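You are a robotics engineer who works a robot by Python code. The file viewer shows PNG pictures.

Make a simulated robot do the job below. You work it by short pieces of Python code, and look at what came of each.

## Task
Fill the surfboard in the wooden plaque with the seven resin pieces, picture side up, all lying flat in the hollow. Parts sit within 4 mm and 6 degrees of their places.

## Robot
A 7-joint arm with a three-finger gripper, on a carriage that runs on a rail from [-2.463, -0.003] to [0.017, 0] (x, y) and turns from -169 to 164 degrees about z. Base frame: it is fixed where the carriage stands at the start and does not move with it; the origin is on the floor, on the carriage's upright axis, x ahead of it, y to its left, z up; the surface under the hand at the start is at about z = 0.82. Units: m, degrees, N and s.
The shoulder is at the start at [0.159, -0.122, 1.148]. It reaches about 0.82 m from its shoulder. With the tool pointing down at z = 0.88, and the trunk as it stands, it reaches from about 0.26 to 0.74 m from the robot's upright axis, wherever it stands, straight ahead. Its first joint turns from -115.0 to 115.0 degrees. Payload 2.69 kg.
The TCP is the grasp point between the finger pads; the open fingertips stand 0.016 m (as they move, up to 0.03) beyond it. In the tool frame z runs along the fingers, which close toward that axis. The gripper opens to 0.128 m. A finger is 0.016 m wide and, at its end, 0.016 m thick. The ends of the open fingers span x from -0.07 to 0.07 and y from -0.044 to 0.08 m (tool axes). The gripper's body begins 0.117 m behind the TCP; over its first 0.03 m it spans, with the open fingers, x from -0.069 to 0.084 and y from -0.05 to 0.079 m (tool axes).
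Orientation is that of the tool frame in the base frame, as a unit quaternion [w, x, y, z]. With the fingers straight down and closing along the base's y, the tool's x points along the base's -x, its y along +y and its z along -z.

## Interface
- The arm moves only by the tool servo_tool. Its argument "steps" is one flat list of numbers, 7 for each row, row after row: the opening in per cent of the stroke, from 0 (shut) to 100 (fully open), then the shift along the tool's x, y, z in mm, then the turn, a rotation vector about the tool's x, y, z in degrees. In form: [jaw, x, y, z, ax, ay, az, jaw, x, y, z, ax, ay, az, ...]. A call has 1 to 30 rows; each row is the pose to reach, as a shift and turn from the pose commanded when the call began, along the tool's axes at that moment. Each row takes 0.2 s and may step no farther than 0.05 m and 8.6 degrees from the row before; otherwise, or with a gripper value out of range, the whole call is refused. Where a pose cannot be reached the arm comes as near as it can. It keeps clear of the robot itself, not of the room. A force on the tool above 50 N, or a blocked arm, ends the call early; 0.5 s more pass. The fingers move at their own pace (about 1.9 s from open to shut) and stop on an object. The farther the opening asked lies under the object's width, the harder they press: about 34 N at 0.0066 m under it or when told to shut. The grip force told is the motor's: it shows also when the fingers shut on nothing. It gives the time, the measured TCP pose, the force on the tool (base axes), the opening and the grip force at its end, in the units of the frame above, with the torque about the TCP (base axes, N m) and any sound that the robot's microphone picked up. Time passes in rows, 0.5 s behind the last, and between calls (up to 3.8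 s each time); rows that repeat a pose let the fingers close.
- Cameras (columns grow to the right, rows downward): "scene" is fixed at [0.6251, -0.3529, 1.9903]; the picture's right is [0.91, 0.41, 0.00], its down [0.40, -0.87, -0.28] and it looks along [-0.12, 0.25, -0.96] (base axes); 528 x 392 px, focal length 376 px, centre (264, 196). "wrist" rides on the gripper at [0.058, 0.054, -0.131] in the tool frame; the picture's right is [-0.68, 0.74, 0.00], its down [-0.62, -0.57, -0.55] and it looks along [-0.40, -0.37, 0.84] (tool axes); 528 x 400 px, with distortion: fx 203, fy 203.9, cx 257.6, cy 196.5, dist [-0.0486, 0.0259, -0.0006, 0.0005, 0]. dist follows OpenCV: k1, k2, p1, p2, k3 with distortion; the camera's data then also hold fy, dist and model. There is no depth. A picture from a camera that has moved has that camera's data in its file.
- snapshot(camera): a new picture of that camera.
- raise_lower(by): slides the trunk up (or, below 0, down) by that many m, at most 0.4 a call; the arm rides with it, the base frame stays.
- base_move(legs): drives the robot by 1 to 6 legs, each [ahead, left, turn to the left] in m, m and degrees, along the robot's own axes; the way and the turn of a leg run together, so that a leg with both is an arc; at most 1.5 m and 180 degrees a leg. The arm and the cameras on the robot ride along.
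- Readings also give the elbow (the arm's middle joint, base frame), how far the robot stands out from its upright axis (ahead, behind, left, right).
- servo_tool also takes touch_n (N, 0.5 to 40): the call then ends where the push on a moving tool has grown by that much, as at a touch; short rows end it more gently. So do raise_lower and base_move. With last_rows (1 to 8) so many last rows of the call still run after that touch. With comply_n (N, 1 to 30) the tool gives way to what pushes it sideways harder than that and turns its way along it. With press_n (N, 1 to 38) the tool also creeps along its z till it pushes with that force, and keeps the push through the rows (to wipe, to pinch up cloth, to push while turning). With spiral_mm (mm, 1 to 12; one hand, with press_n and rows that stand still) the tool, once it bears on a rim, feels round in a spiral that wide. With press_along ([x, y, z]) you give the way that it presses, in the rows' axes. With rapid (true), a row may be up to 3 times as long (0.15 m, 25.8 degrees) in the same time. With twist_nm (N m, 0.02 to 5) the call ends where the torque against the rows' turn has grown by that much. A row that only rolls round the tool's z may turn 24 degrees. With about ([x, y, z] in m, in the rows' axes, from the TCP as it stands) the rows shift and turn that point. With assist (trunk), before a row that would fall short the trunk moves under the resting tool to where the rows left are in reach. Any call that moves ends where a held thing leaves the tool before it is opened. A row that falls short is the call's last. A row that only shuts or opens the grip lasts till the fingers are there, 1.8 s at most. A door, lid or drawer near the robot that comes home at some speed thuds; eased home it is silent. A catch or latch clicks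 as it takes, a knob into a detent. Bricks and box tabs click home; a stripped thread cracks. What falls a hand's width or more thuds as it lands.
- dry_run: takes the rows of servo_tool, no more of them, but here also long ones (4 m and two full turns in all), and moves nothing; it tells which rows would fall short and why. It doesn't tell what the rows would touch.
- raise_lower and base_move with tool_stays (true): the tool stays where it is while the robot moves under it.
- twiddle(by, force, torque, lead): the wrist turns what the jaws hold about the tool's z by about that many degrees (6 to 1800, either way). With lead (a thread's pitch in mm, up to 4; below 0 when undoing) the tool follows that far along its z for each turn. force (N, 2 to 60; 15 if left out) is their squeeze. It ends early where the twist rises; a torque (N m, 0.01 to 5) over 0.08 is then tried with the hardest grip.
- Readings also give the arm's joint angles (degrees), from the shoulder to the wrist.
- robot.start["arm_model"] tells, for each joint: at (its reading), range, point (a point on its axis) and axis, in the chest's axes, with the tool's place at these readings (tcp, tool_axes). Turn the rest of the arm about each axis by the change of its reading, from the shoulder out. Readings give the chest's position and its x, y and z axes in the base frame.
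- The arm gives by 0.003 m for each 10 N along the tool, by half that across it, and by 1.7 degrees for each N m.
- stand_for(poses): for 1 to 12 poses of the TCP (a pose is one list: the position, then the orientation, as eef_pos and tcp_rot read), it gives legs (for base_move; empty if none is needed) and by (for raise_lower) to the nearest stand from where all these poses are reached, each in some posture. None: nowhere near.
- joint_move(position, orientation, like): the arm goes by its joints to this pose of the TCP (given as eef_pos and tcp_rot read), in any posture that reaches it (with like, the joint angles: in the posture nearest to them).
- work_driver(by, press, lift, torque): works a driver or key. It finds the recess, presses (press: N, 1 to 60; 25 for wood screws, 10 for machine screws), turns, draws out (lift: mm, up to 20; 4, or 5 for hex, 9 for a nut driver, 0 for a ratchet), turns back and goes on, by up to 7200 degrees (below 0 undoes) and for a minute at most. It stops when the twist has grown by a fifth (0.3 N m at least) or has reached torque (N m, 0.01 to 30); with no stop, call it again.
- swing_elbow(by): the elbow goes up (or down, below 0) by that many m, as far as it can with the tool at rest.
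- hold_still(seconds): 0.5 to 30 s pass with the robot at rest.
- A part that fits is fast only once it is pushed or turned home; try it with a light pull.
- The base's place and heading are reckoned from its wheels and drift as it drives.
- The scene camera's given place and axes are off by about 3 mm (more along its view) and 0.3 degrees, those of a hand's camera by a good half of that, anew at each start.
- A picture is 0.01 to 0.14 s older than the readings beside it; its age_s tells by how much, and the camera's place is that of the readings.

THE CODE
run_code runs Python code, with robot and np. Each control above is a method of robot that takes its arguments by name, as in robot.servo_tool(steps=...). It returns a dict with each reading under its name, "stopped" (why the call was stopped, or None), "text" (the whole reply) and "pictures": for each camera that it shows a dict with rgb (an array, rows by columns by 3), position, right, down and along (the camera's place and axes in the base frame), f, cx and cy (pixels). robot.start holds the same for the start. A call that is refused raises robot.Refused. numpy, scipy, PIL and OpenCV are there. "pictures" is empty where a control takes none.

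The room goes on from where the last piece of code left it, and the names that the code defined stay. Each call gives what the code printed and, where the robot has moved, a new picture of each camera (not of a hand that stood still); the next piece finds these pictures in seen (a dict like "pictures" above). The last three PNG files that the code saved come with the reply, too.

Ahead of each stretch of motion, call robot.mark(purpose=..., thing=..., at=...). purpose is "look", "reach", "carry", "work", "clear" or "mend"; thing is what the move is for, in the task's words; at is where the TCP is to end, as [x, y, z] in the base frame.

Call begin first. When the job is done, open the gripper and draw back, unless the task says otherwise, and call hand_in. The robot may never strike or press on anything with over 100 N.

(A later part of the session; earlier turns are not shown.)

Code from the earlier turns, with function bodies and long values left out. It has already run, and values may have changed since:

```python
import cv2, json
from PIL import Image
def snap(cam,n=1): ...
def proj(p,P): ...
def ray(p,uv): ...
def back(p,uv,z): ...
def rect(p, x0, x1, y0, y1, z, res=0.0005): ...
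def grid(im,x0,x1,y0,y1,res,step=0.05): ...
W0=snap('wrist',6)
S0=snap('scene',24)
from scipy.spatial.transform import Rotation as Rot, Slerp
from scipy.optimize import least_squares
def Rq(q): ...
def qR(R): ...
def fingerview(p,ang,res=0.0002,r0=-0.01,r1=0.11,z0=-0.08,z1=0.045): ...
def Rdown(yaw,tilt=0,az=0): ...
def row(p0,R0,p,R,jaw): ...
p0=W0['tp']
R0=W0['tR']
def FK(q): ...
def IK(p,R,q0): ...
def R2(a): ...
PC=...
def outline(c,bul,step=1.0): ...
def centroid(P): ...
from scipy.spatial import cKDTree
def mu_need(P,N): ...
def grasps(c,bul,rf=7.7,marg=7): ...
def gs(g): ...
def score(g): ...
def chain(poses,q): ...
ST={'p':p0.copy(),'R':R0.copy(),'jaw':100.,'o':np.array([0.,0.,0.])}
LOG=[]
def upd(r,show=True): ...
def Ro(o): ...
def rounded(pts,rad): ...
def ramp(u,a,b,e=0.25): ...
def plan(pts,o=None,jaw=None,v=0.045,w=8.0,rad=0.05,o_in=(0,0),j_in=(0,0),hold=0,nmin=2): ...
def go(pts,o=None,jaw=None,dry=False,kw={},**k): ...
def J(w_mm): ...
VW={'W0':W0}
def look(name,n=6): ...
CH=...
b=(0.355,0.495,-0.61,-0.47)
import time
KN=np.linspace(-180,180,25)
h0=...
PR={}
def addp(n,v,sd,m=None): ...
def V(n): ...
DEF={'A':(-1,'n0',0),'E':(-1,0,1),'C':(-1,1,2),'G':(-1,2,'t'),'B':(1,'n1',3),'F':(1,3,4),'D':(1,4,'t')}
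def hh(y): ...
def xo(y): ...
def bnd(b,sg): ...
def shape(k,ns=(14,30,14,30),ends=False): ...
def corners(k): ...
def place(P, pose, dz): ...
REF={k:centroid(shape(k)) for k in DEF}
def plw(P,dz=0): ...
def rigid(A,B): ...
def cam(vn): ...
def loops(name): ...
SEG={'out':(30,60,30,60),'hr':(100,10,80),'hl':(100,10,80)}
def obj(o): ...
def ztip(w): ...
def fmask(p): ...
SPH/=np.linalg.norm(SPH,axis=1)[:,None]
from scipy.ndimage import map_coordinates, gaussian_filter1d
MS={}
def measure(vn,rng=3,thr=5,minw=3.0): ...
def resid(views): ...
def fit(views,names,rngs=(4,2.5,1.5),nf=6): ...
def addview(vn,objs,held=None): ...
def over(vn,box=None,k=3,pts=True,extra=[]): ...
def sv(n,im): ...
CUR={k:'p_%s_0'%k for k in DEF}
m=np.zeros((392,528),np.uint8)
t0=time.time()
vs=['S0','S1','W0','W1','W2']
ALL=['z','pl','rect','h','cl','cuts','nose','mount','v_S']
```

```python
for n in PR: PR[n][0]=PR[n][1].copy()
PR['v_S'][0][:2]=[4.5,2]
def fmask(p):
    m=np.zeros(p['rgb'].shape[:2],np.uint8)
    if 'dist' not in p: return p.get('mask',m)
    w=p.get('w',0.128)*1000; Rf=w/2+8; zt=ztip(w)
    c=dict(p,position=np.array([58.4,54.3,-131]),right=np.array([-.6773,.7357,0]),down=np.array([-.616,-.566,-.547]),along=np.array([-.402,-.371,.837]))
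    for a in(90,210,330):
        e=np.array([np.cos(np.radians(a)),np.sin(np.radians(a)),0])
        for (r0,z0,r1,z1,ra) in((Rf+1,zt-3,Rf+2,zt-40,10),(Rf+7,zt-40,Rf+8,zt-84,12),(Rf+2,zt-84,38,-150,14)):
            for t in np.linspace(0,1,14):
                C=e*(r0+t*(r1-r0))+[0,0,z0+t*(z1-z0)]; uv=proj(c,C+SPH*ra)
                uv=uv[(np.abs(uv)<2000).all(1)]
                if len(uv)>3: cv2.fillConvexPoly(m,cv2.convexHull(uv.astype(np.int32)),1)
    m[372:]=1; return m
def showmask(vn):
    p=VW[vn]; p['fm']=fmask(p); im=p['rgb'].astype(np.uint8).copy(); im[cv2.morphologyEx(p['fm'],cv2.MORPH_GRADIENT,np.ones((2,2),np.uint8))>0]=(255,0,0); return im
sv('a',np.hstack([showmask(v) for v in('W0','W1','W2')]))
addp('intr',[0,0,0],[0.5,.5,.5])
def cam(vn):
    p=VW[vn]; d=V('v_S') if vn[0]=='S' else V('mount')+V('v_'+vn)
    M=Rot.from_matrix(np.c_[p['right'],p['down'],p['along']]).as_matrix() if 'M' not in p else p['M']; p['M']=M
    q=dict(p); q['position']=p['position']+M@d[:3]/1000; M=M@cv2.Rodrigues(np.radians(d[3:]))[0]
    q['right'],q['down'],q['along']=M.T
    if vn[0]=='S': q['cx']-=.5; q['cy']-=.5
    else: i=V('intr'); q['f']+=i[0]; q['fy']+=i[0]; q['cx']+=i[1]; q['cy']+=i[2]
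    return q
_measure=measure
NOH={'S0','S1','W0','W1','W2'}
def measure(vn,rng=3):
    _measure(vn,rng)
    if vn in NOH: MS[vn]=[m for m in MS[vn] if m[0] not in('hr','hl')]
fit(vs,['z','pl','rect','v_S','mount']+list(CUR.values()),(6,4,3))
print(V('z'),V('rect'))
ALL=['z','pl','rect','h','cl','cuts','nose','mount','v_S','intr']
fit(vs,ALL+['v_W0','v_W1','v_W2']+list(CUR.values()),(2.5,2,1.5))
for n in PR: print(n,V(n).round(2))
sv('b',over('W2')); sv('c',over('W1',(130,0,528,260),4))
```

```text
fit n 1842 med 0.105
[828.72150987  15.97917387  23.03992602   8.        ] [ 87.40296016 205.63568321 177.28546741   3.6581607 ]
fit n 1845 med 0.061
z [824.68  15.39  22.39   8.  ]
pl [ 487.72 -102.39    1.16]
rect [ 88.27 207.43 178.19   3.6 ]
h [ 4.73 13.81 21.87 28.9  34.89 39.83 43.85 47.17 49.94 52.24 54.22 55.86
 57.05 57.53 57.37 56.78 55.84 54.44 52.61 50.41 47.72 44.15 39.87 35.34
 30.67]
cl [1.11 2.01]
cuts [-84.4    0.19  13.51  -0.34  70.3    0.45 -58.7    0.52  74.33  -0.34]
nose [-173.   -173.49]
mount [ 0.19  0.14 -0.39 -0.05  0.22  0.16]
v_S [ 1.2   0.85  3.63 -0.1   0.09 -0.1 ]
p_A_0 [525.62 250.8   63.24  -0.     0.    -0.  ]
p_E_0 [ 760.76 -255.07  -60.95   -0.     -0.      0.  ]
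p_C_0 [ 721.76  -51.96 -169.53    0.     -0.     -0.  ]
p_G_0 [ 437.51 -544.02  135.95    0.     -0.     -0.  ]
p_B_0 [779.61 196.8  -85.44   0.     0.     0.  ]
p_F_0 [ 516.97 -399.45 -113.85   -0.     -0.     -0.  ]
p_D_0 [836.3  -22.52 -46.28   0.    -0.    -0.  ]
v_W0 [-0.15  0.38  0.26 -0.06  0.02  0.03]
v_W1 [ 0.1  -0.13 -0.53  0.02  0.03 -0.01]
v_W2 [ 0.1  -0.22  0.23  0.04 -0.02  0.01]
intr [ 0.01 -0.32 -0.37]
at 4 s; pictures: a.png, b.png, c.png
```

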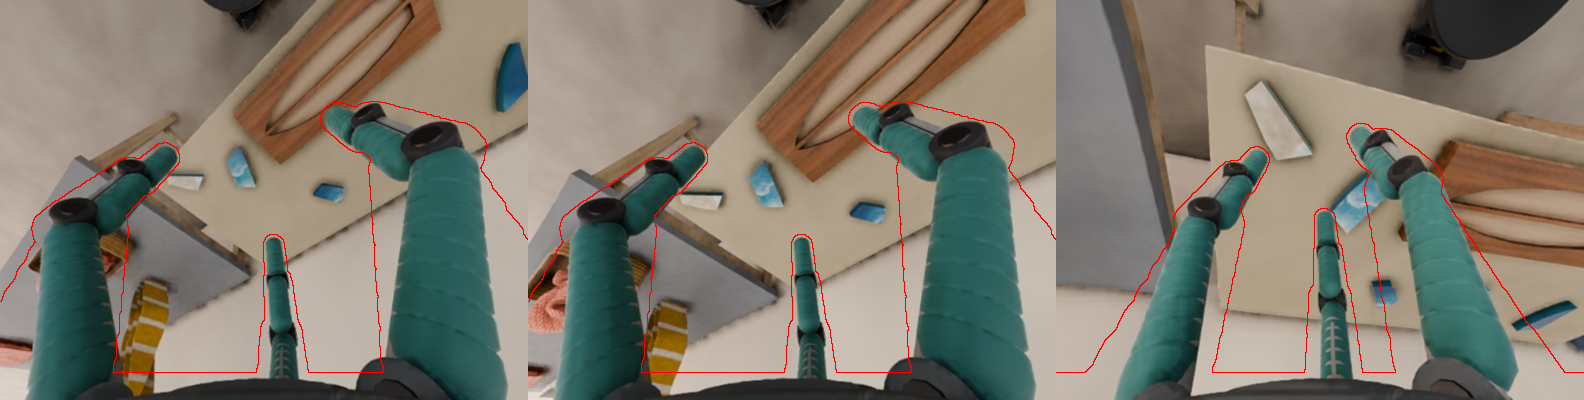

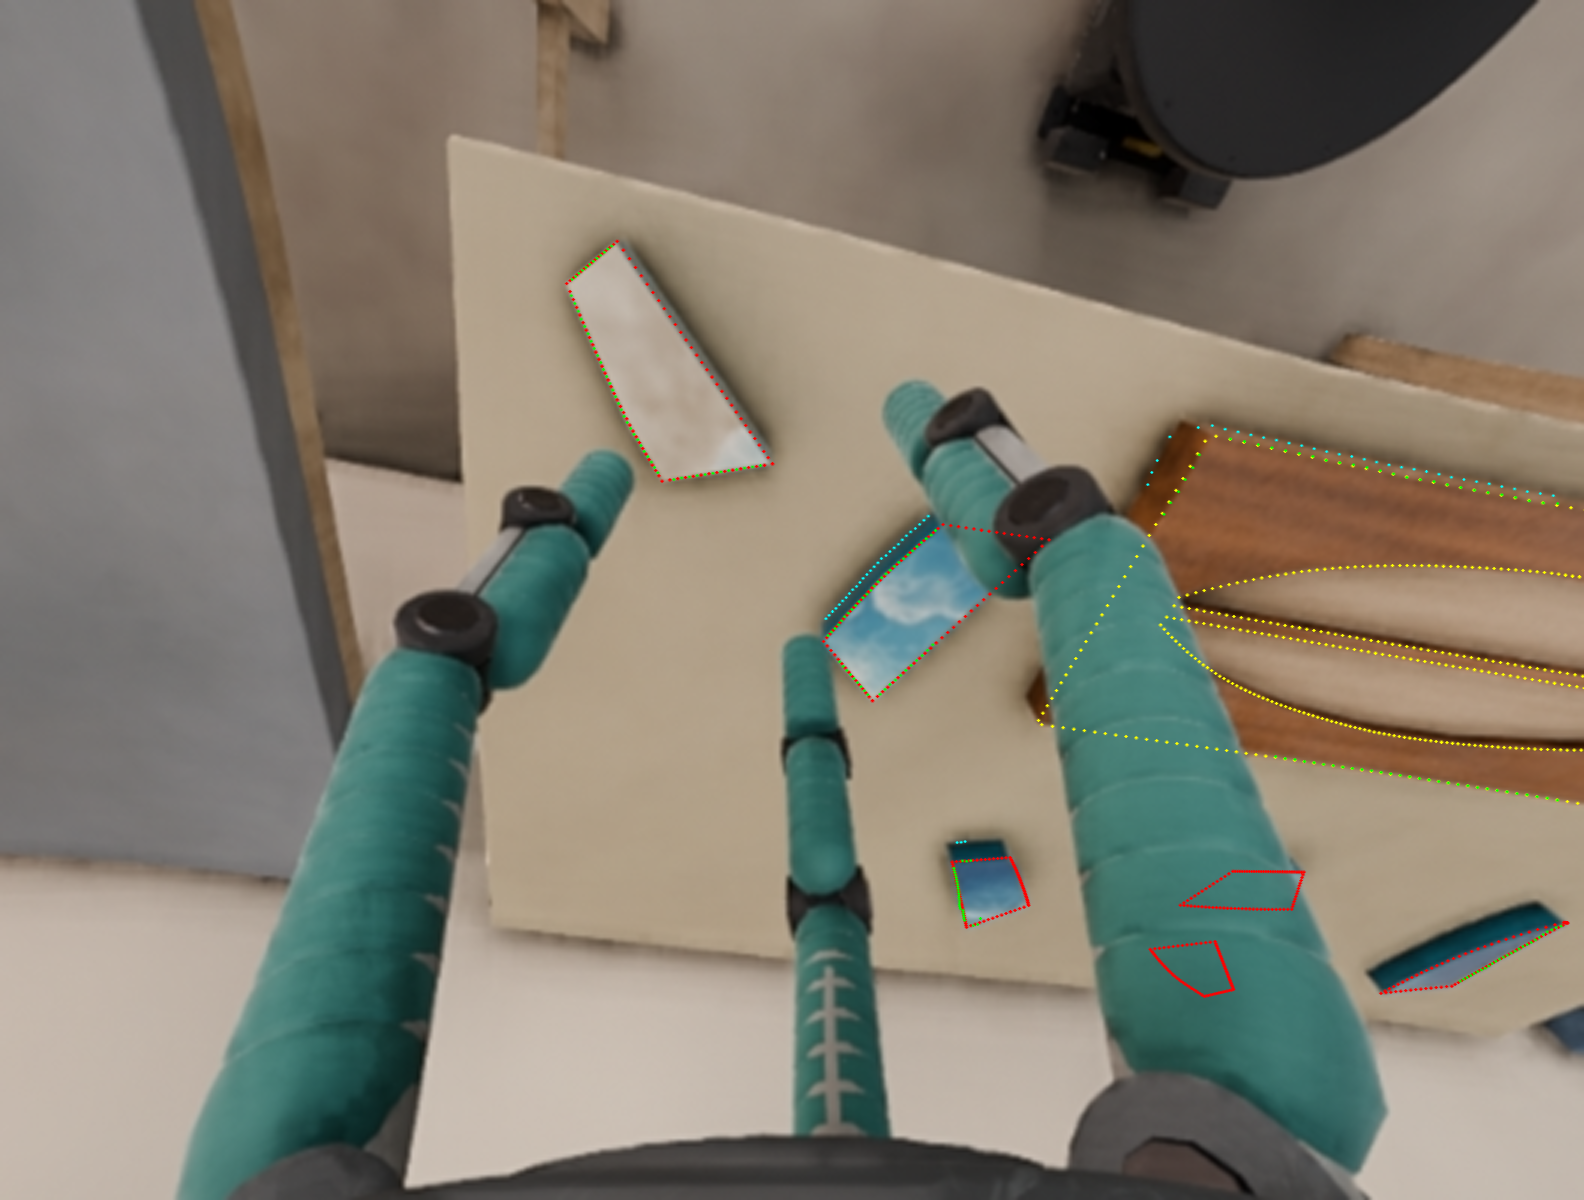

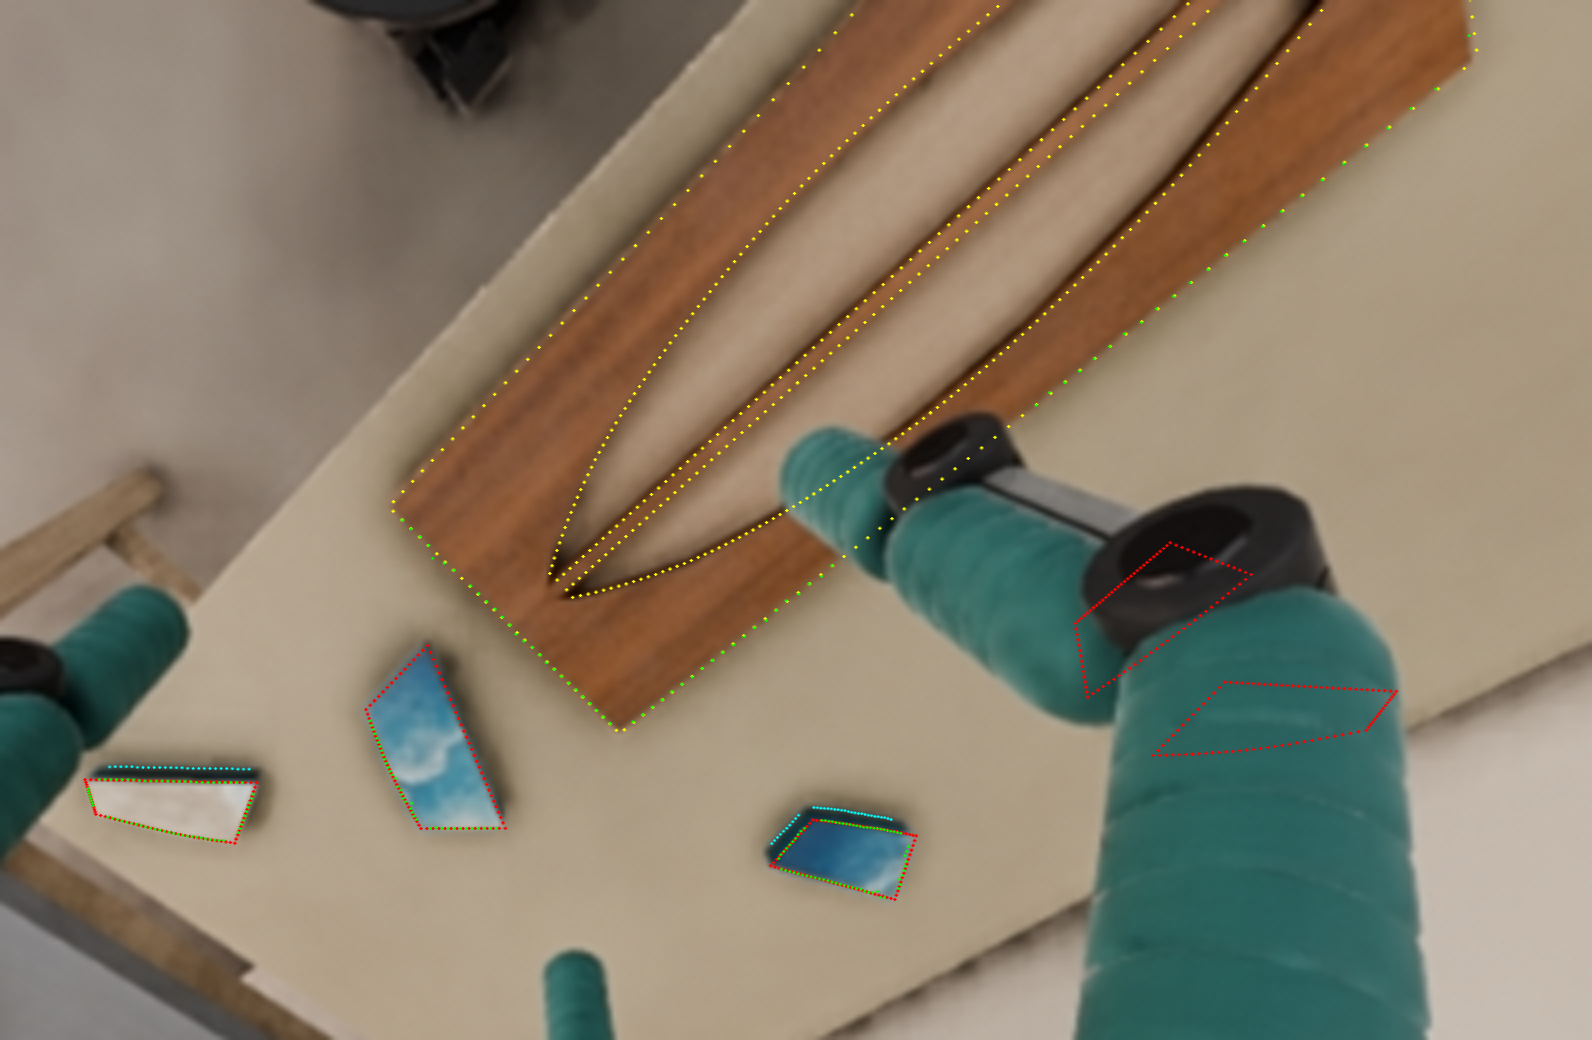

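```python
CT=np.array([0.0584,0.0543,-0.1309])
CM=Rot.from_matrix([VW[v]['tR'].T@VW[v]['M'] for v in('W0','W1','W2')]).mean().as_matrix()
_upd=upd
FUS=[]
def upd(r,show=True):
    global CH
    _upd(r,show)
    p=robot.snapshot(camera='wrist')['pictures']['wrist']; M=Rot.from_matrix(np.c_[p['right'],p['down'],p['along']]).as_matrix()
    CH=np.array(r['chest position']); pf,Rf=FK(r['joint angles']); Rc=M@CM.T; pc=p['position']-Rc@CT
    P=np.array([ST['p'],pc,pf]); Rs=Rot.from_matrix([ST['R'],Rc,Rf]); Rm=Rs.mean()
    FUS.append((P,Rs)); ST['p']=P.mean(0); ST['R']=Rm.as_matrix()
    if show: print('    fused',(ST['p']*1000).round(1),'dev',((P-ST['p'])*1000).round(1).tolist())
    return r
def look(name,objs=None,held=None,n=6):
    p=snap('wrist',n); p['tp']=ST['p'].copy(); p['tR']=ST['R'].copy(); p['w']=ST['r']['gripper_width']; p['raw']=p['position']
    p['position']=p['tp']+p['tR']@CT; p['M']=p['tR']@CM; VW[name]=p; addview(name,objs or CUR.values(),held); PR['v_'+name][2][:]=[.5,.5,.5,.06,.06,.06]
    return p
def grasps2(k,edges,rf=8.0):
    ns=(120,300,120,300); P=shape(k,ns); sg=DEF[k][0]; ed=np.r_[0,np.cumsum(ns)]
    T=np.vstack([np.gradient(P[a:b],axis=0) for a,b in zip(ed,ed[1:])]); N=np.c_[T[:,1],-T[:,0]]*sg; N/=np.linalg.norm(N,axis=1)[:,None]+1e-12
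    E=np.repeat(np.arange(4),ns); M=np.concatenate([np.minimum(np.linalg.norm(P[a:b]-P[a],axis=1),np.linalg.norm(P[a:b]-P[b-1],axis=1)) for a,b in zip(ed,ed[1:])])
    g=centroid(P); ok=M>6; P,N,E,M=P[ok],N[ok],E[ok],M[ok]; Q=P+rf*N; tr=cKDTree(Q); out=[]
    for i in np.where(E==edges[0])[0][::4]:
        T=Q[i]+(Q-Q[i])@R2(60).T; d,kk=tr.query(T)
        for j in np.where((d<0.35)&(d<=np.roll(d,1))&(d<=np.roll(d,-1))&(np.linalg.norm(Q-Q[i],axis=1)>25))[0]:
            ii=[i,j,kk[j]]
            if sorted(E[ii])!=sorted(edges): continue
            cc=Q[ii].mean(0); rad=Q[ii]-cc; Rr=np.linalg.norm(rad,axis=1).mean()
            dev=np.degrees(np.arccos(np.clip((rad*N[ii]).sum(1)/Rr,-1,1))).max()
            out.append(dict(c=cc,R=Rr,a=np.degrees(np.arctan2(rad[0,1],rad[0,0])),e=tuple(int(x) for x in E[ii]),m=M[ii].min(),dev=dev,off=np.linalg.norm(cc-g),mu=mu_need(P[ii],N[ii]),Q=Q[ii]))
    return sorted(out,key=score)
def gpose(k,g,near):
    c=place(g['c'][None],CUR[k],0)[0]/1000; y=g['a']+V(CUR[k])[2]-90; y=near+(y-near+60)%120-60; return c,y
gG=grasps2('G',(0,1,3))[0]; print(gs(gG)); c,y=gpose('G',gG,65); print(c,y)
go([(c[0],c[1],0.888)],o=y,jaw=J(2*(gG['R']-8)+18))
look('G1'); NOH.add('G1'); vs.append('G1')
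def fitall(r=(2,1.5)):
    objs=sorted(set(o for v in vs for o in VW[v]['objs']))
    fit(vs,ALL+['v_'+v for v in vs if v[0]!='S']+objs,r)
    for n in ('z','pl','rect','cl','mount','intr'): print(n,V(n).round(2))
fitall((2.5,1.5)); print(V(CUR['G']).round(2),V('v_G1').round(2))
sv('a',over('G1',(130,60,400,280),5))
```

```text
e(0, 3, 1) c=[-27.8 108.4] R=32.8 a=-101.2 m=22 dev=28 off=17 mu=0.08
[ 0.4516984  -0.53514369  0.82467631] 64.76151549583277
t 5.6 p [0.4517, -0.5368, 0.8892] yaw 64.42 zax [ 0.0049 -0.004  -1.    ] F [0.6, 0.1, 0.4] T [-0.02, 0.01, -0.01] w 0.0686 gf 0.0 q [60.3, -8.4, 62.6, 35.8, -29.6, 97.6, -146.0] stop None
    {"joints allow a turn about the tool's z of": [330.0, -20.0]}
    fused [ 452.  -536.4  889.5] dev [[-0.3, -0.4, -0.3], [0.3, 0.7, -0.4], [-0.1, -0.3, 0.7]]
fit n 1957 med 0.063
z [823.81  15.58  23.24   8.  ]
pl [ 487.3  -102.63    1.14]
rect [ 88.24 207.34 178.73   3.55]
cl [1.08 2.  ]
mount [-0.32 -0.11 -0.57 -0.08  0.2   0.19]
intr [-0.05 -0.34 -0.37]
[ 437.29 -544.63  135.92    0.     -0.     -0.  ] [-0.01  0.29  0.   -0.03 -0.    0.01]
at 6 s; pictures: scene, wrist, a.png
```

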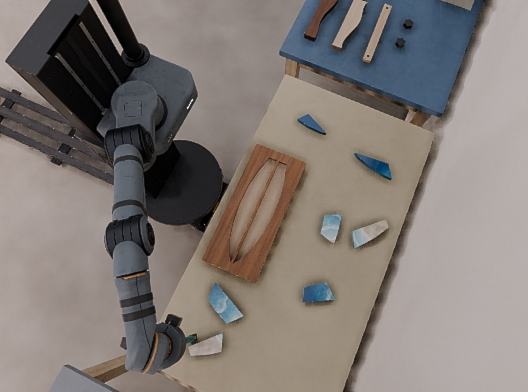

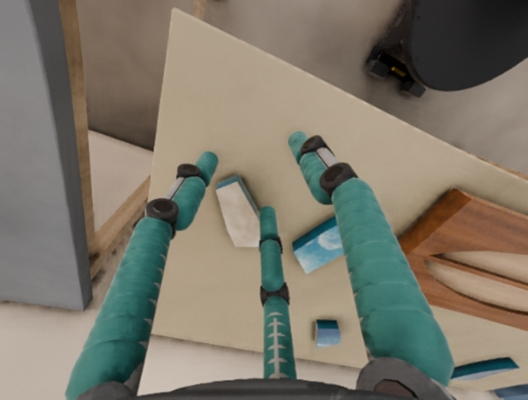

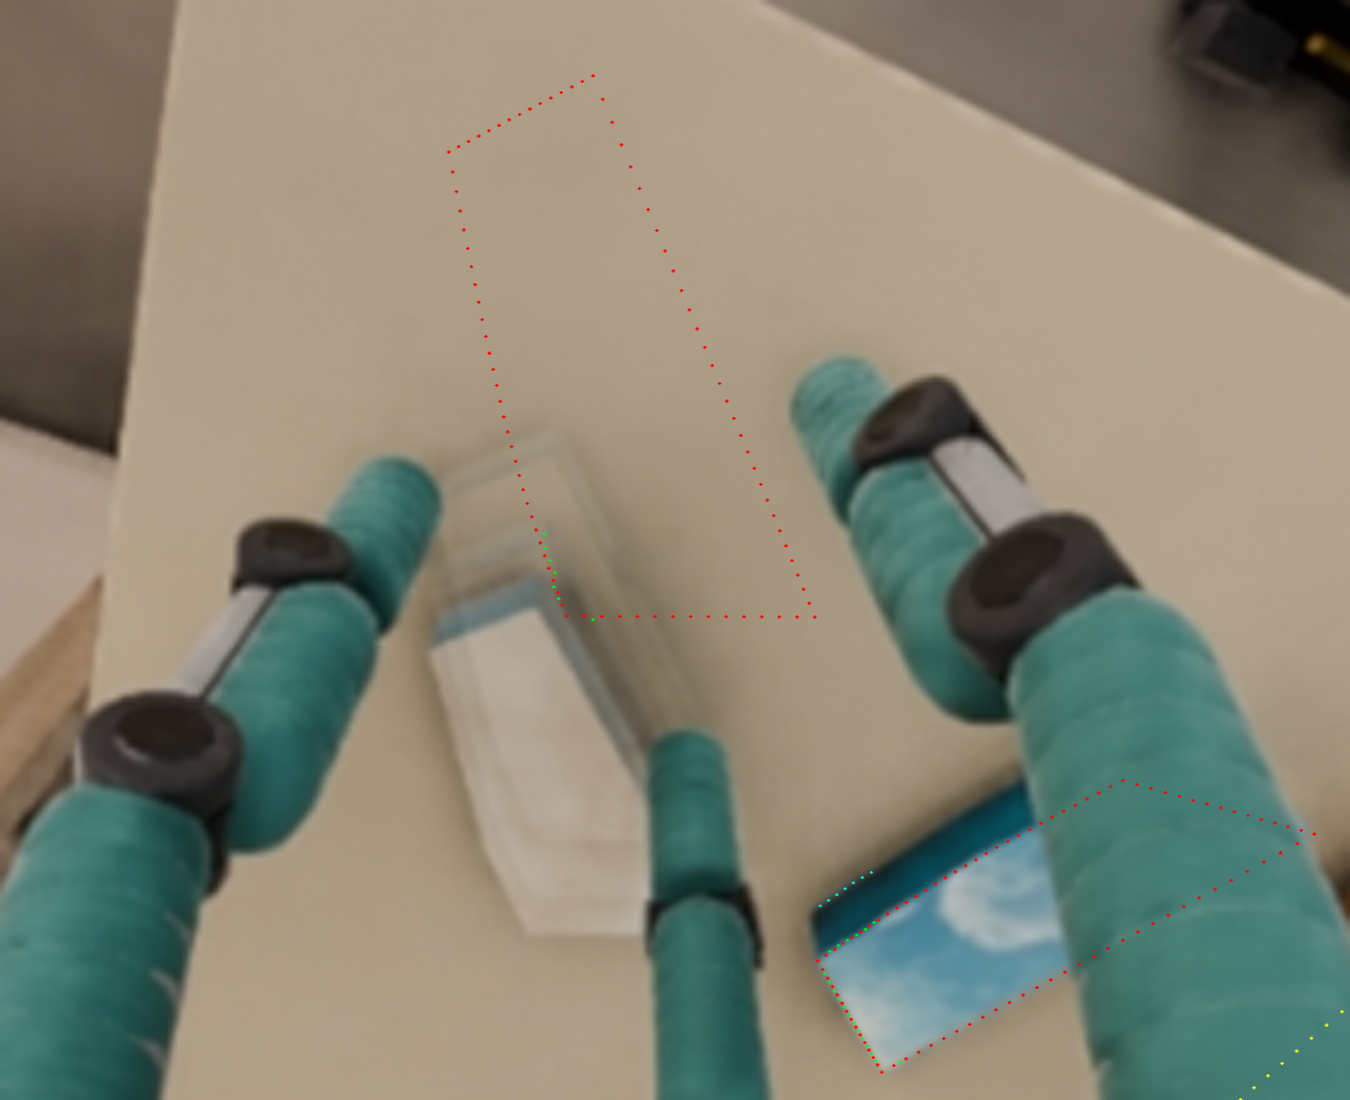

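```python
vs.remove('G1')
def newpose(k,v=None,tag=None,sd=[30,30,20,.01,.01,.01]):
    n='p_%s_%s'%(k,tag or len([x for x in PR if x.startswith('p_'+k)])); addp(n,V(CUR[k]) if v is None else v,sd); CUR[k]=n; return n
def from_px(k,vn,uvs,idx,z=None):
    z=(V('z')[0]+V('z')[1])/1000 if z is None else z
    B_=back(cam(vn),uvs,z)[:,:2]*1000; t,th,e=rigid((corners(k)-REF[k])[idx],B_); print(k,t.round(1),round(th,1),'err',round(e,1)); return [*t,th,0,0,0]
v=from_px('G','G1',np.array([(525,935),(432,650),(537,607)])/5+[130,60],[1,2,3])
newpose('G',v)
look('G2'); NOH.add('G2'); vs.append('G2')
fitall((3,2,1.5)); print(V(CUR['G']).round(2),V('v_G2').round(2))
sv('a',over('G2',(130,100,528,360),4))
def scene(name='Sx',n=3):
    VW[name]=snap('scene',n); addview(name,CUR.values()); MS.pop(name,None); return over(name,(140,100,420,370),4)
sv('b',scene())
```

```text
G [ 530.2 -522.1] 135.3 err 0.4
fit n 2031 med 0.064
z [823.53  15.62  23.35   8.  ]
pl [ 487.15 -102.5     1.15]
rect [ 88.27 207.37 178.73   3.57]
cl [1.09 1.96]
mount [-0.24 -0.2  -0.68 -0.07  0.19  0.19]
intr [-0.02 -0.33 -0.34]
[ 529.6  -523.11  135.73   -0.     -0.      0.  ] [-0.03  0.29 -0.04 -0.03 -0.01  0.01]
at 6 s; pictures: a.png, b.png
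```

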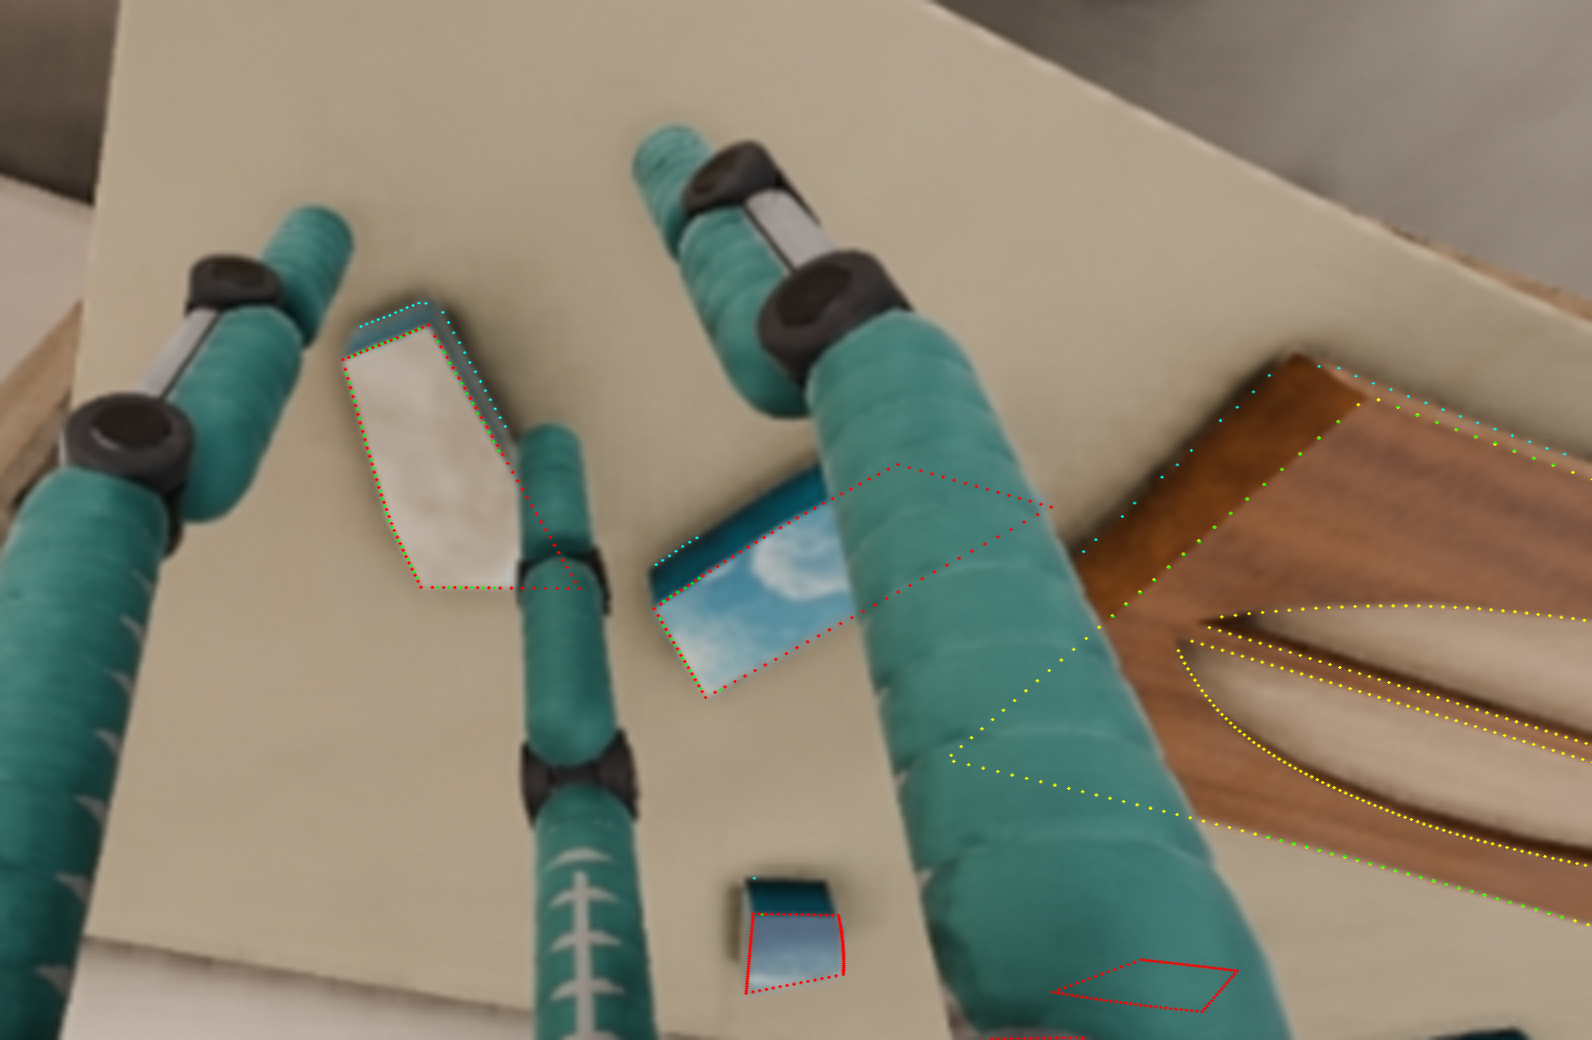

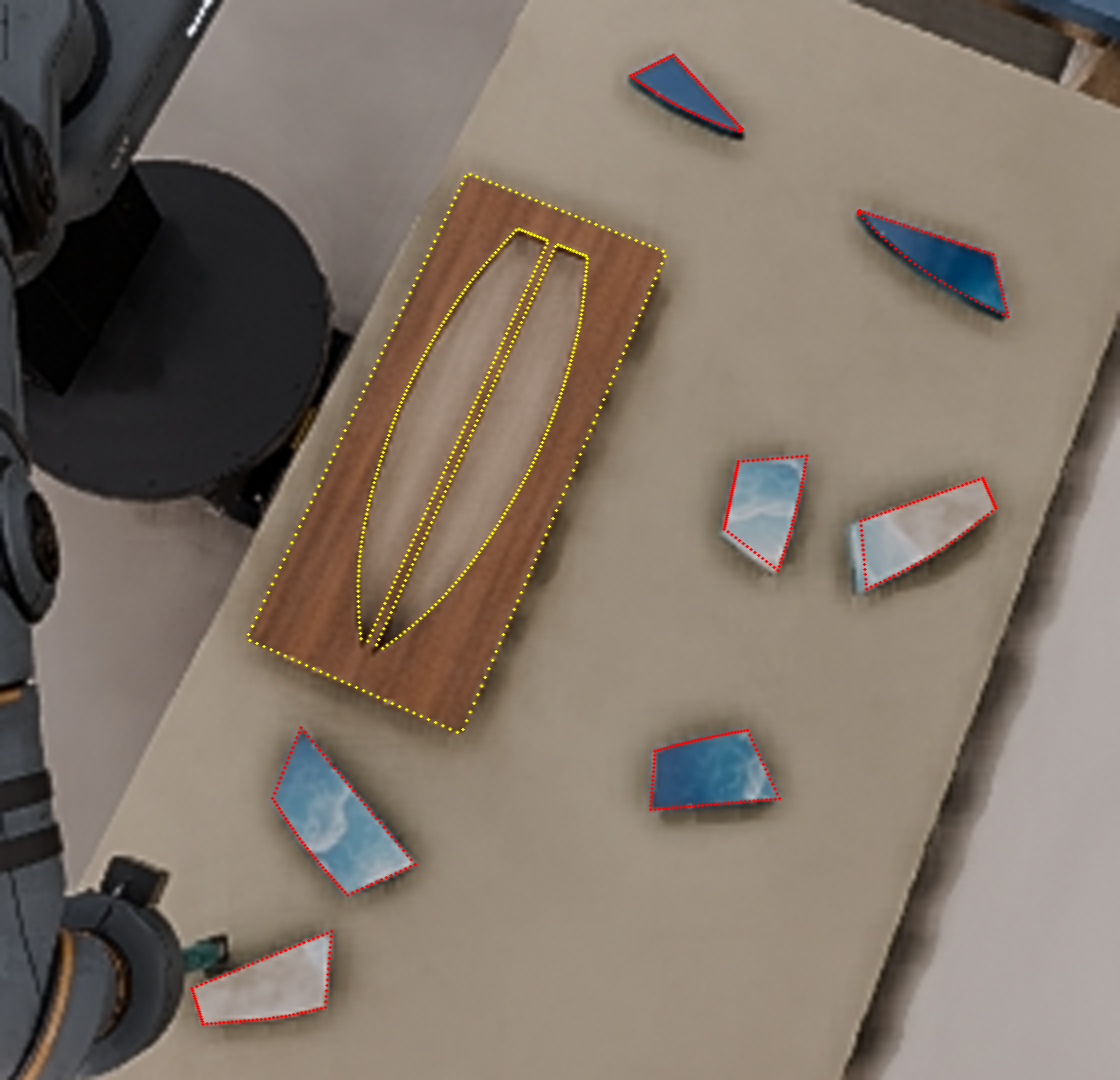

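```python
gG=grasps2('G',(1,3,3))[0]; print(gs(gG)); c,y=gpose('G',gG,-10); print(c,y)
J1=np.array([0.06,0]); d=c[:2]-J1; D_=np.linalg.norm(d); d/=D_; print(D_,d)
for r_ in (0.65,0.66,0.665,0.67,0.675,0.68):
    p=np.r_[J1+d*r_,0.86]; rows,_,_=plan([p+[0,0,.03],p],o=y); print(r_,robot.dry_run(steps=[float(x) for r in rows for x in r])['text'][:150])
p=np.r_[J1+d*0.66,0.86]
st=row(ST['p'],ST['R'],p,Rdown(y),60)+row(ST['p'],ST['R'],(0.47,-0.25,0.93),Rdown(y-67),60)+row(ST['p'],ST['R'],(0.47,0.02,0.88),Rdown(y-135),60)+row(ST['p'],ST['R'],(0.47,0.02,0.88),Rdown(y-155),60)
print(robot.dry_run(steps=st)['text'])
# fingertips
def tcam():
    d=V('mount'); M=CM@cv2.Rodrigues(np.radians(d[3:]))[0]; q=dict(cam('G2')); q['position']=CT*1000+CM@d[:3]; q['right'],q['down'],q['along']=M.T; return q
def fsil(w,a,zt,fil=3,r=8,off=(0,0)):
    th=np.linspace(0,2*np.pi,48,endpoint=False); P=[]
    for ph in np.linspace(0,np.pi/2,8): 
        rr=r-fil+fil*np.cos(ph); P.append(np.c_[rr*np.cos(th),rr*np.sin(th),np.full(48,zt-fil+fil*np.sin(ph))])
    P.append(np.c_[r*np.cos(th),r*np.sin(th),np.full(48,zt-25)])
    P=np.vstack(P)+[(w/2+8)*np.cos(np.radians(a))+off[0],(w/2+8)*np.sin(np.radians(a))+off[1],0]
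    return cv2.convexHull(proj(tcam(),P).astype(np.float32))[:,0]
T=[]
for vn in('W0','W2','G2'):
    w=VW[vn].get('w',.128)*1000; t=[]
    for a in(330,210,90):
        h=fsil(w,a,ztip(w)); u0,v0=(h.mean(0)-25).astype(int); k=9
        im=cv2.resize(VW[vn]['rgb'][v0:v0+50,u0:u0+50],None,fx=k,fy=k,interpolation=cv2.INTER_CUBIC).clip(0,255).astype(np.uint8)
        for hh_,col in((h,(255,0,0)),(fsil(w,a,ztip(w),8),(255,255,0))):
            cv2.polylines(im,[np.round(((hh_-[u0,v0]+.5)*k-.5)*16).astype(np.int32)],True,col,1,cv2.LINE_AA,4)
        t.append(im)
    T.append(np.hstack(t))
sv('a',np.vstack(T))
```

```text
e(1, 3, 3) c=[-16.  120.1] R=38.7 a=179.9 m=14 dev=60 off=9 mu=0.09
[ 0.5272504  -0.51447194  0.82353392] -14.347967924773684
0.6949851147713849 [ 0.67231713 -0.74026325]
0.65 every row is in reach
0.66 every row is in reach
0.665 every row is in reach
0.67 every row is in reach
0.675 every row is in reach
0.68 would fall short: row 8, 9, 10, 12 (row 8: the arm is stretched; short by 0.009 m and 8.0 degrees; the last pose is in reach with the trunk moved by 0
would fall short: row 3, 4 (row 3: joint 7 at its end (1 is at the shoulder); short by 0.029 m and 31.0 degrees; another posture of the arm reaches the last pose; with assist the robot looks for a place from which the rows are in reach)
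at 6 s; pictures: scene, wrist, a.png
```

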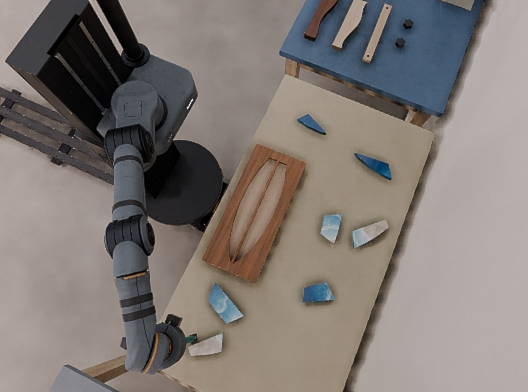

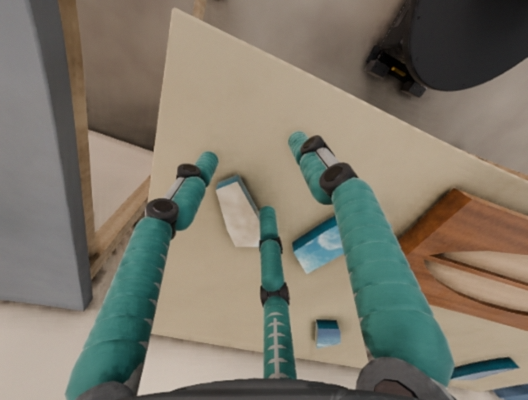

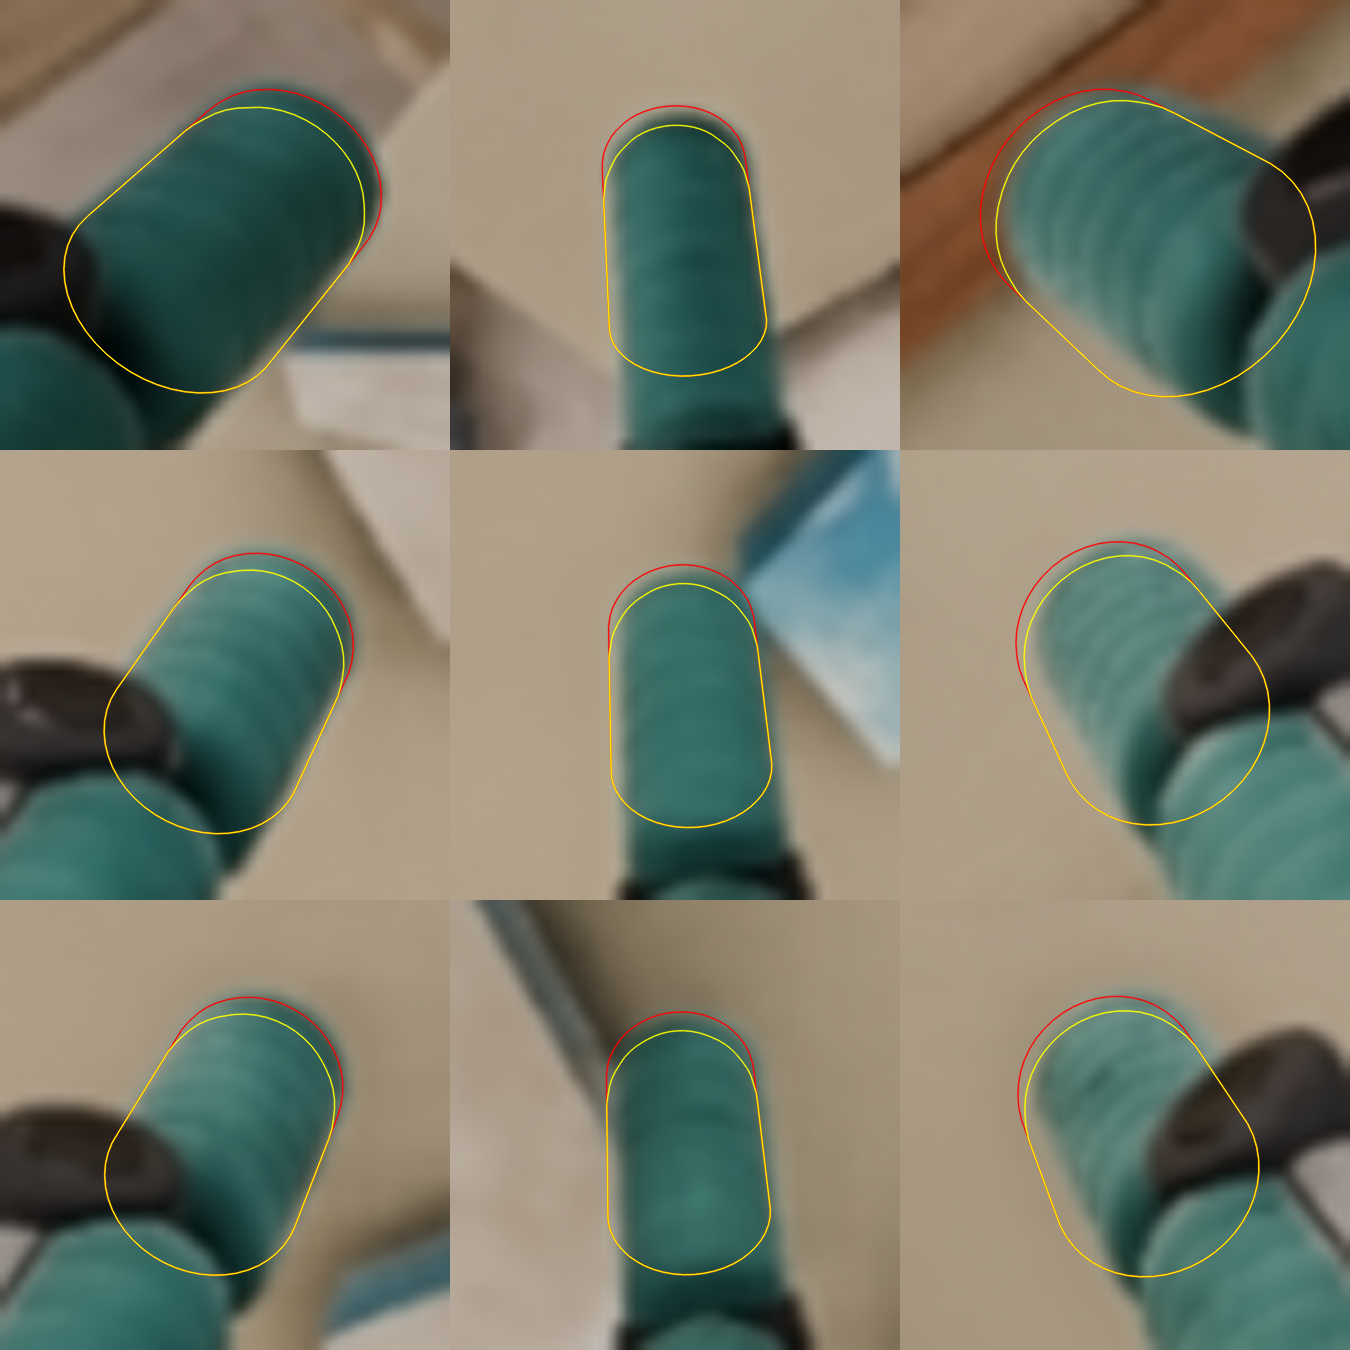

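```python
def finger_pts(vn):
    w=VW[vn].get('w',.128)*1000; im=VW[vn]['rgb'].astype(np.float32); out=[]; c=tcam()
    for a in(330,210,90):
        e=np.array([np.cos(np.radians(a)),np.sin(np.radians(a))])*(w/2+8); u=proj(c,np.r_[e,ztip(w)-6]); u2=proj(c,np.r_[e,ztip(w)-20]); a0=np.arctan2(*(u-u2)[::-1]); P=[]
        for t in a0+np.radians(np.linspace(-100,100,21)):
            rr=np.arange(4,19,.1); X=(u+np.outer(rr,[np.cos(t),np.sin(t)])).astype(np.float32)
            pr=cv2.remap(im,X[None,:,0],X[None,:,1],cv2.INTER_CUBIC)[0]; g=gaussian_filter1d(pr[:,0],5,order=1); P.append(X[g.argmax()])
        out.append((w,a,np.array(P)))
    return out
FP=sum([finger_pts(v) for v in('W0','W1','W2','G2')],[])
m0=V('mount').copy()
def ff(x):
    PR['mount'][0][:3]=x[:3]; r=[]
    for w,a,P in FP:
        h=fsil(w+x[5],a,ztip(w),x[3],x[4]); r+=[cv2.pointPolygonTest(h,(float(p[0]),float(p[1])),True) for p in P]
    return np.r_[r,x[:3]/2,x[5]/1]
r=least_squares(ff,[0,0,0,4,8,0.1],diff_step=None,jac=lambda x:np.array([(ff(x+np.eye(6)[i]*.05)-ff(x-np.eye(6)[i]*.05))/.1 for i in range(6)]).T,loss='soft_l1',f_scale=.3); print(r.x.round(2),np.median(np.abs(r.fun)),m0)
PR['mount'][0][:]=m0; PR['mount'][1][:3]=r.x[:3]; PR['mount'][2][:3]=[.15,.3,.7]
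fitall()
gG=grasps2('G',(0,1,3))[0]; print(gs(gG)); c,y=gpose('G',gG,65); print(c,y)
def lean(y,t,c):
    d=np.array(c[:2])-J1; d/=np.linalg.norm(d); return np.array([y,t*d[0],t*d[1]])
def tcp(tip,o,w): return np.array(tip)-Ro(o if np.ndim(o) else (o,0,0))[:,2]*ztip(w)/1000
o=lean(y,6.8,c); w=61
ph=tcp(c+[0,0,0.026],o,w); print(ph,np.linalg.norm((ph-0.28*Ro(o)[:,2])[:2]-J1))
go([ph,tcp(c+[0,0,0.006],o,w)],o=o,jaw=J(w),o_in=(0,0.02),dry=True)
robot.mark(purpose='reach',thing='sand-coloured tail resin piece (G)',at=list(map(float,tcp(c+[0,0,0.006],o,w))))
go([ph],o=o,jaw=J(w),v=0.025)
look('G3'); NOH.add('G3'); vs.append('G3')
fitall((2.5,1.5)); print(V(CUR['G']).round(2),V('v_G3').round(2))
sv('a',over('G3',(130,60,400,280),5))
```

```text
[-1.17 -0.61  1.48  1.84  7.57  0.38] 0.2704750452160476 [-0.24462751 -0.20325769 -0.68018438 -0.07095145  0.1918108   0.18652716]
fit n 2029 med 0.064
z [821.88  15.6   23.34   8.  ]
pl [ 487.32 -103.1     1.22]
rect [ 88.2  207.29 178.69   3.59]
cl [1.1  1.99]
mount [-1.16 -0.64  1.3  -0.07  0.24  0.14]
intr [-0.06 -0.45 -0.33]
e(0, 3, 1) c=[-27.7 108.8] R=32.8 a=-101.2 m=22 dev=28 off=17 mu=0.08
[ 0.54407719 -0.51483001  0.8218793 ] 64.59880964134148
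[ 0.54170306 -0.51230505  0.87694457] 0.6700497735418567
5 every row is in reach
t 7.8 p [0.5398, -0.5112, 0.8762] yaw 64.77 zax [ 0.0711 -0.0826 -0.994 ] F [0.7, 0.4, 0.1] T [0.01, 0.04, 0.0] w 0.0605 gf 0.1 q [53.8, -9.1, 68.2, 26.7, -28.7, 94.2, -137.6] stop None
    {"joints allow a turn about the tool's z of": [310.0, -30.0]}
    fused [ 540.2 -511.2  877.4] dev [[-0.4, -0.0, -1.2], [0.4, 0.6, 0.7], [-0.0, -0.6, 0.5]]
fit n 2268 med 0.067
z [821.31  16.    23.81   8.  ]
pl [ 487.12 -102.63    1.23]
rect [ 88.17 207.23 178.66   3.59]
cl [1.1  1.88]
mount [-1.16 -0.67  1.19 -0.07  0.25  0.1 ]
intr [-0.13 -0.51 -0.29]
[ 530.45 -523.34  135.82   -0.     -0.      0.  ] [-0.2  -0.23 -0.19 -0.01 -0.   -0.01]
at 8 s; pictures: scene, wrist, a.png
```

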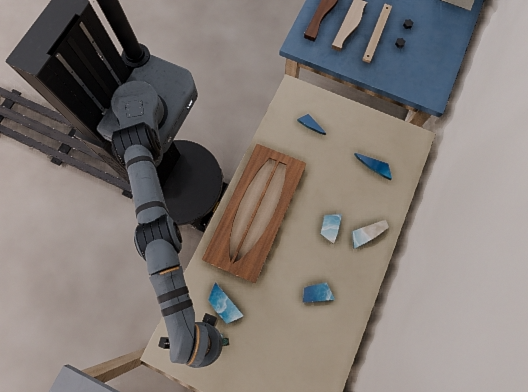

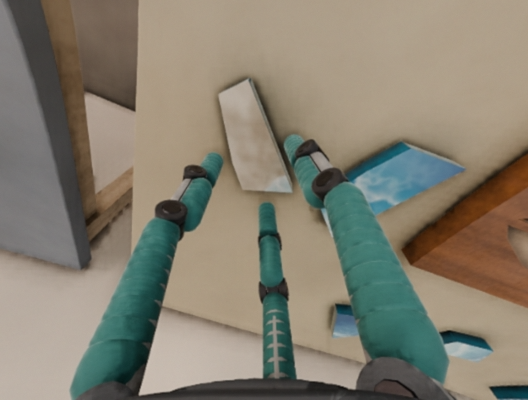

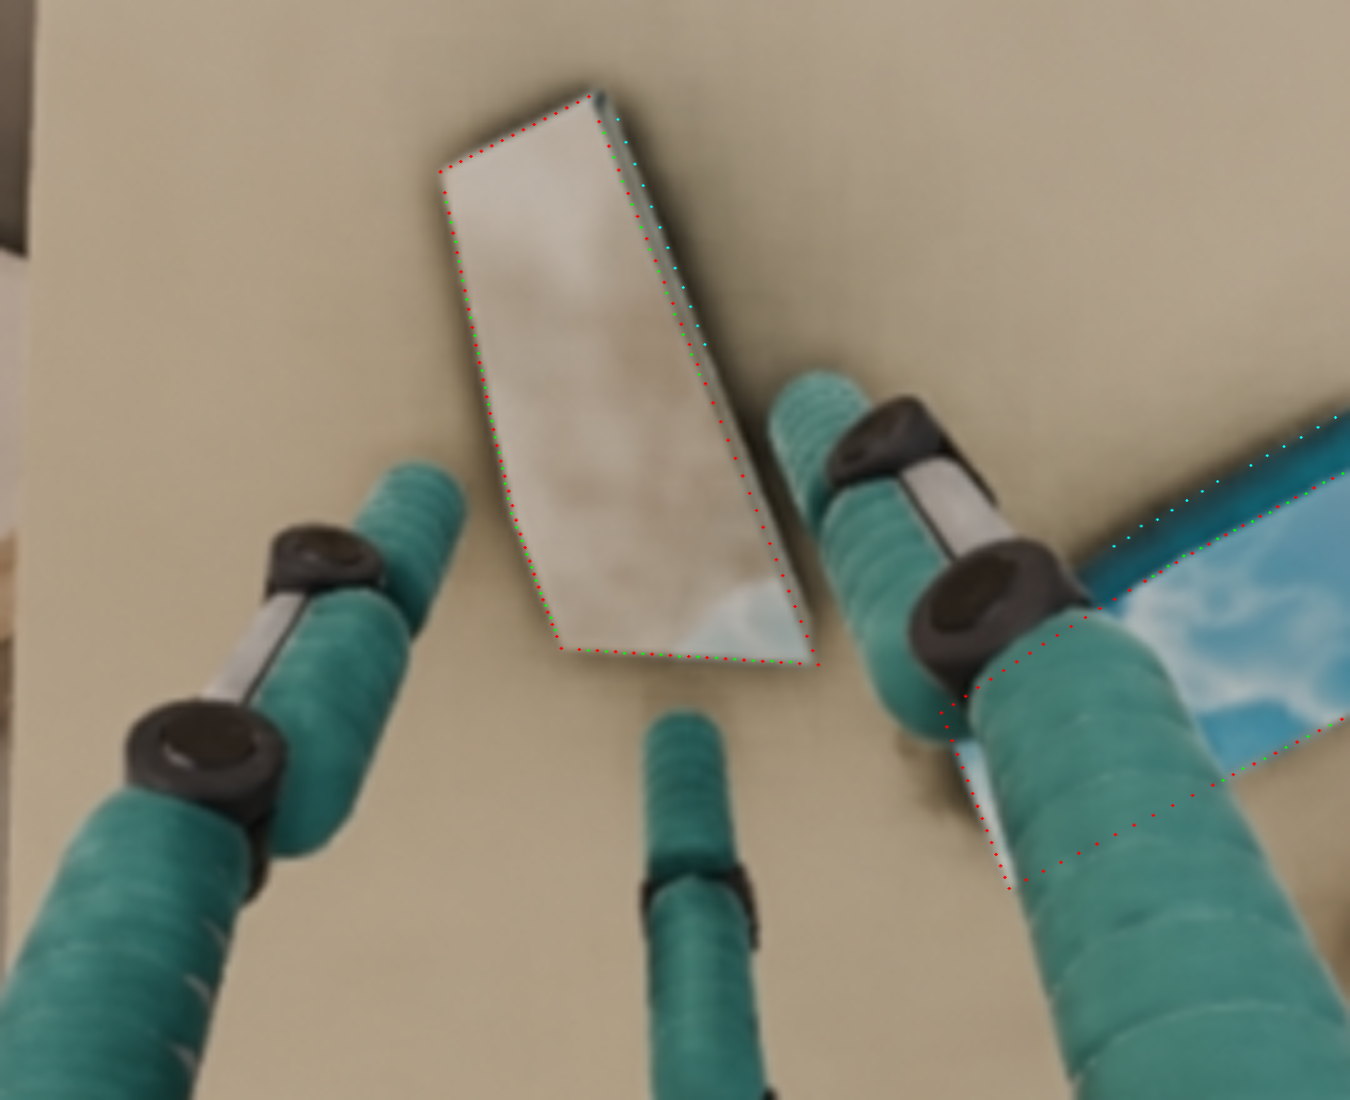

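```python
def tips():
    w=ST['r']['gripper_width']*1000; a=np.radians([90,210,330])
    return ST['p']*1000+np.c_[(w/2+8)*np.cos(a),(w/2+8)*np.sin(a),np.full(3,ztip(w))]@ST['R'].T
c,y=gpose('G',gG,65)
go([tcp(c+[0,0,0.002],o,w)],o=o,v=0.003,kw=dict(touch_n=2.5))
print(tips().round(1))
```

```text
t 10.8 p [0.5436, -0.5118, 0.8555] yaw 64.94 zax [ 0.085  -0.0855 -0.9927] F [0.6, 1.3, 0.5] T [0.0, 0.0, 0.0] w 0.0605 gf 0.5 q [57.0, -13.5, 68.8, 31.1, -25.7, 87.0, -133.6] stop stopped in row 11: the force on the tool changed by as much as was asked; the commanded pose now lies on the row's line, as far along as the tool got
    {"joints allow a turn about the tool's z of": [310.0, -30.0], 'stopped in row 11': "the force on the tool changed by as much as was asked; the commanded pose now lies on the row's line, as far along as the tool got"}
    fused [ 543.3 -511.   854.7] dev [[0.3, -0.8, 0.8], [-0.9, 0.6, -0.7], [0.6, 0.2, -0.0]]
[[ 511.3 -497.4  821.3]
 [ 577.1 -491.7  826.4]
 [ 548.8 -551.5  829.2]]
at 11 s; pictures: scene, wrist
```

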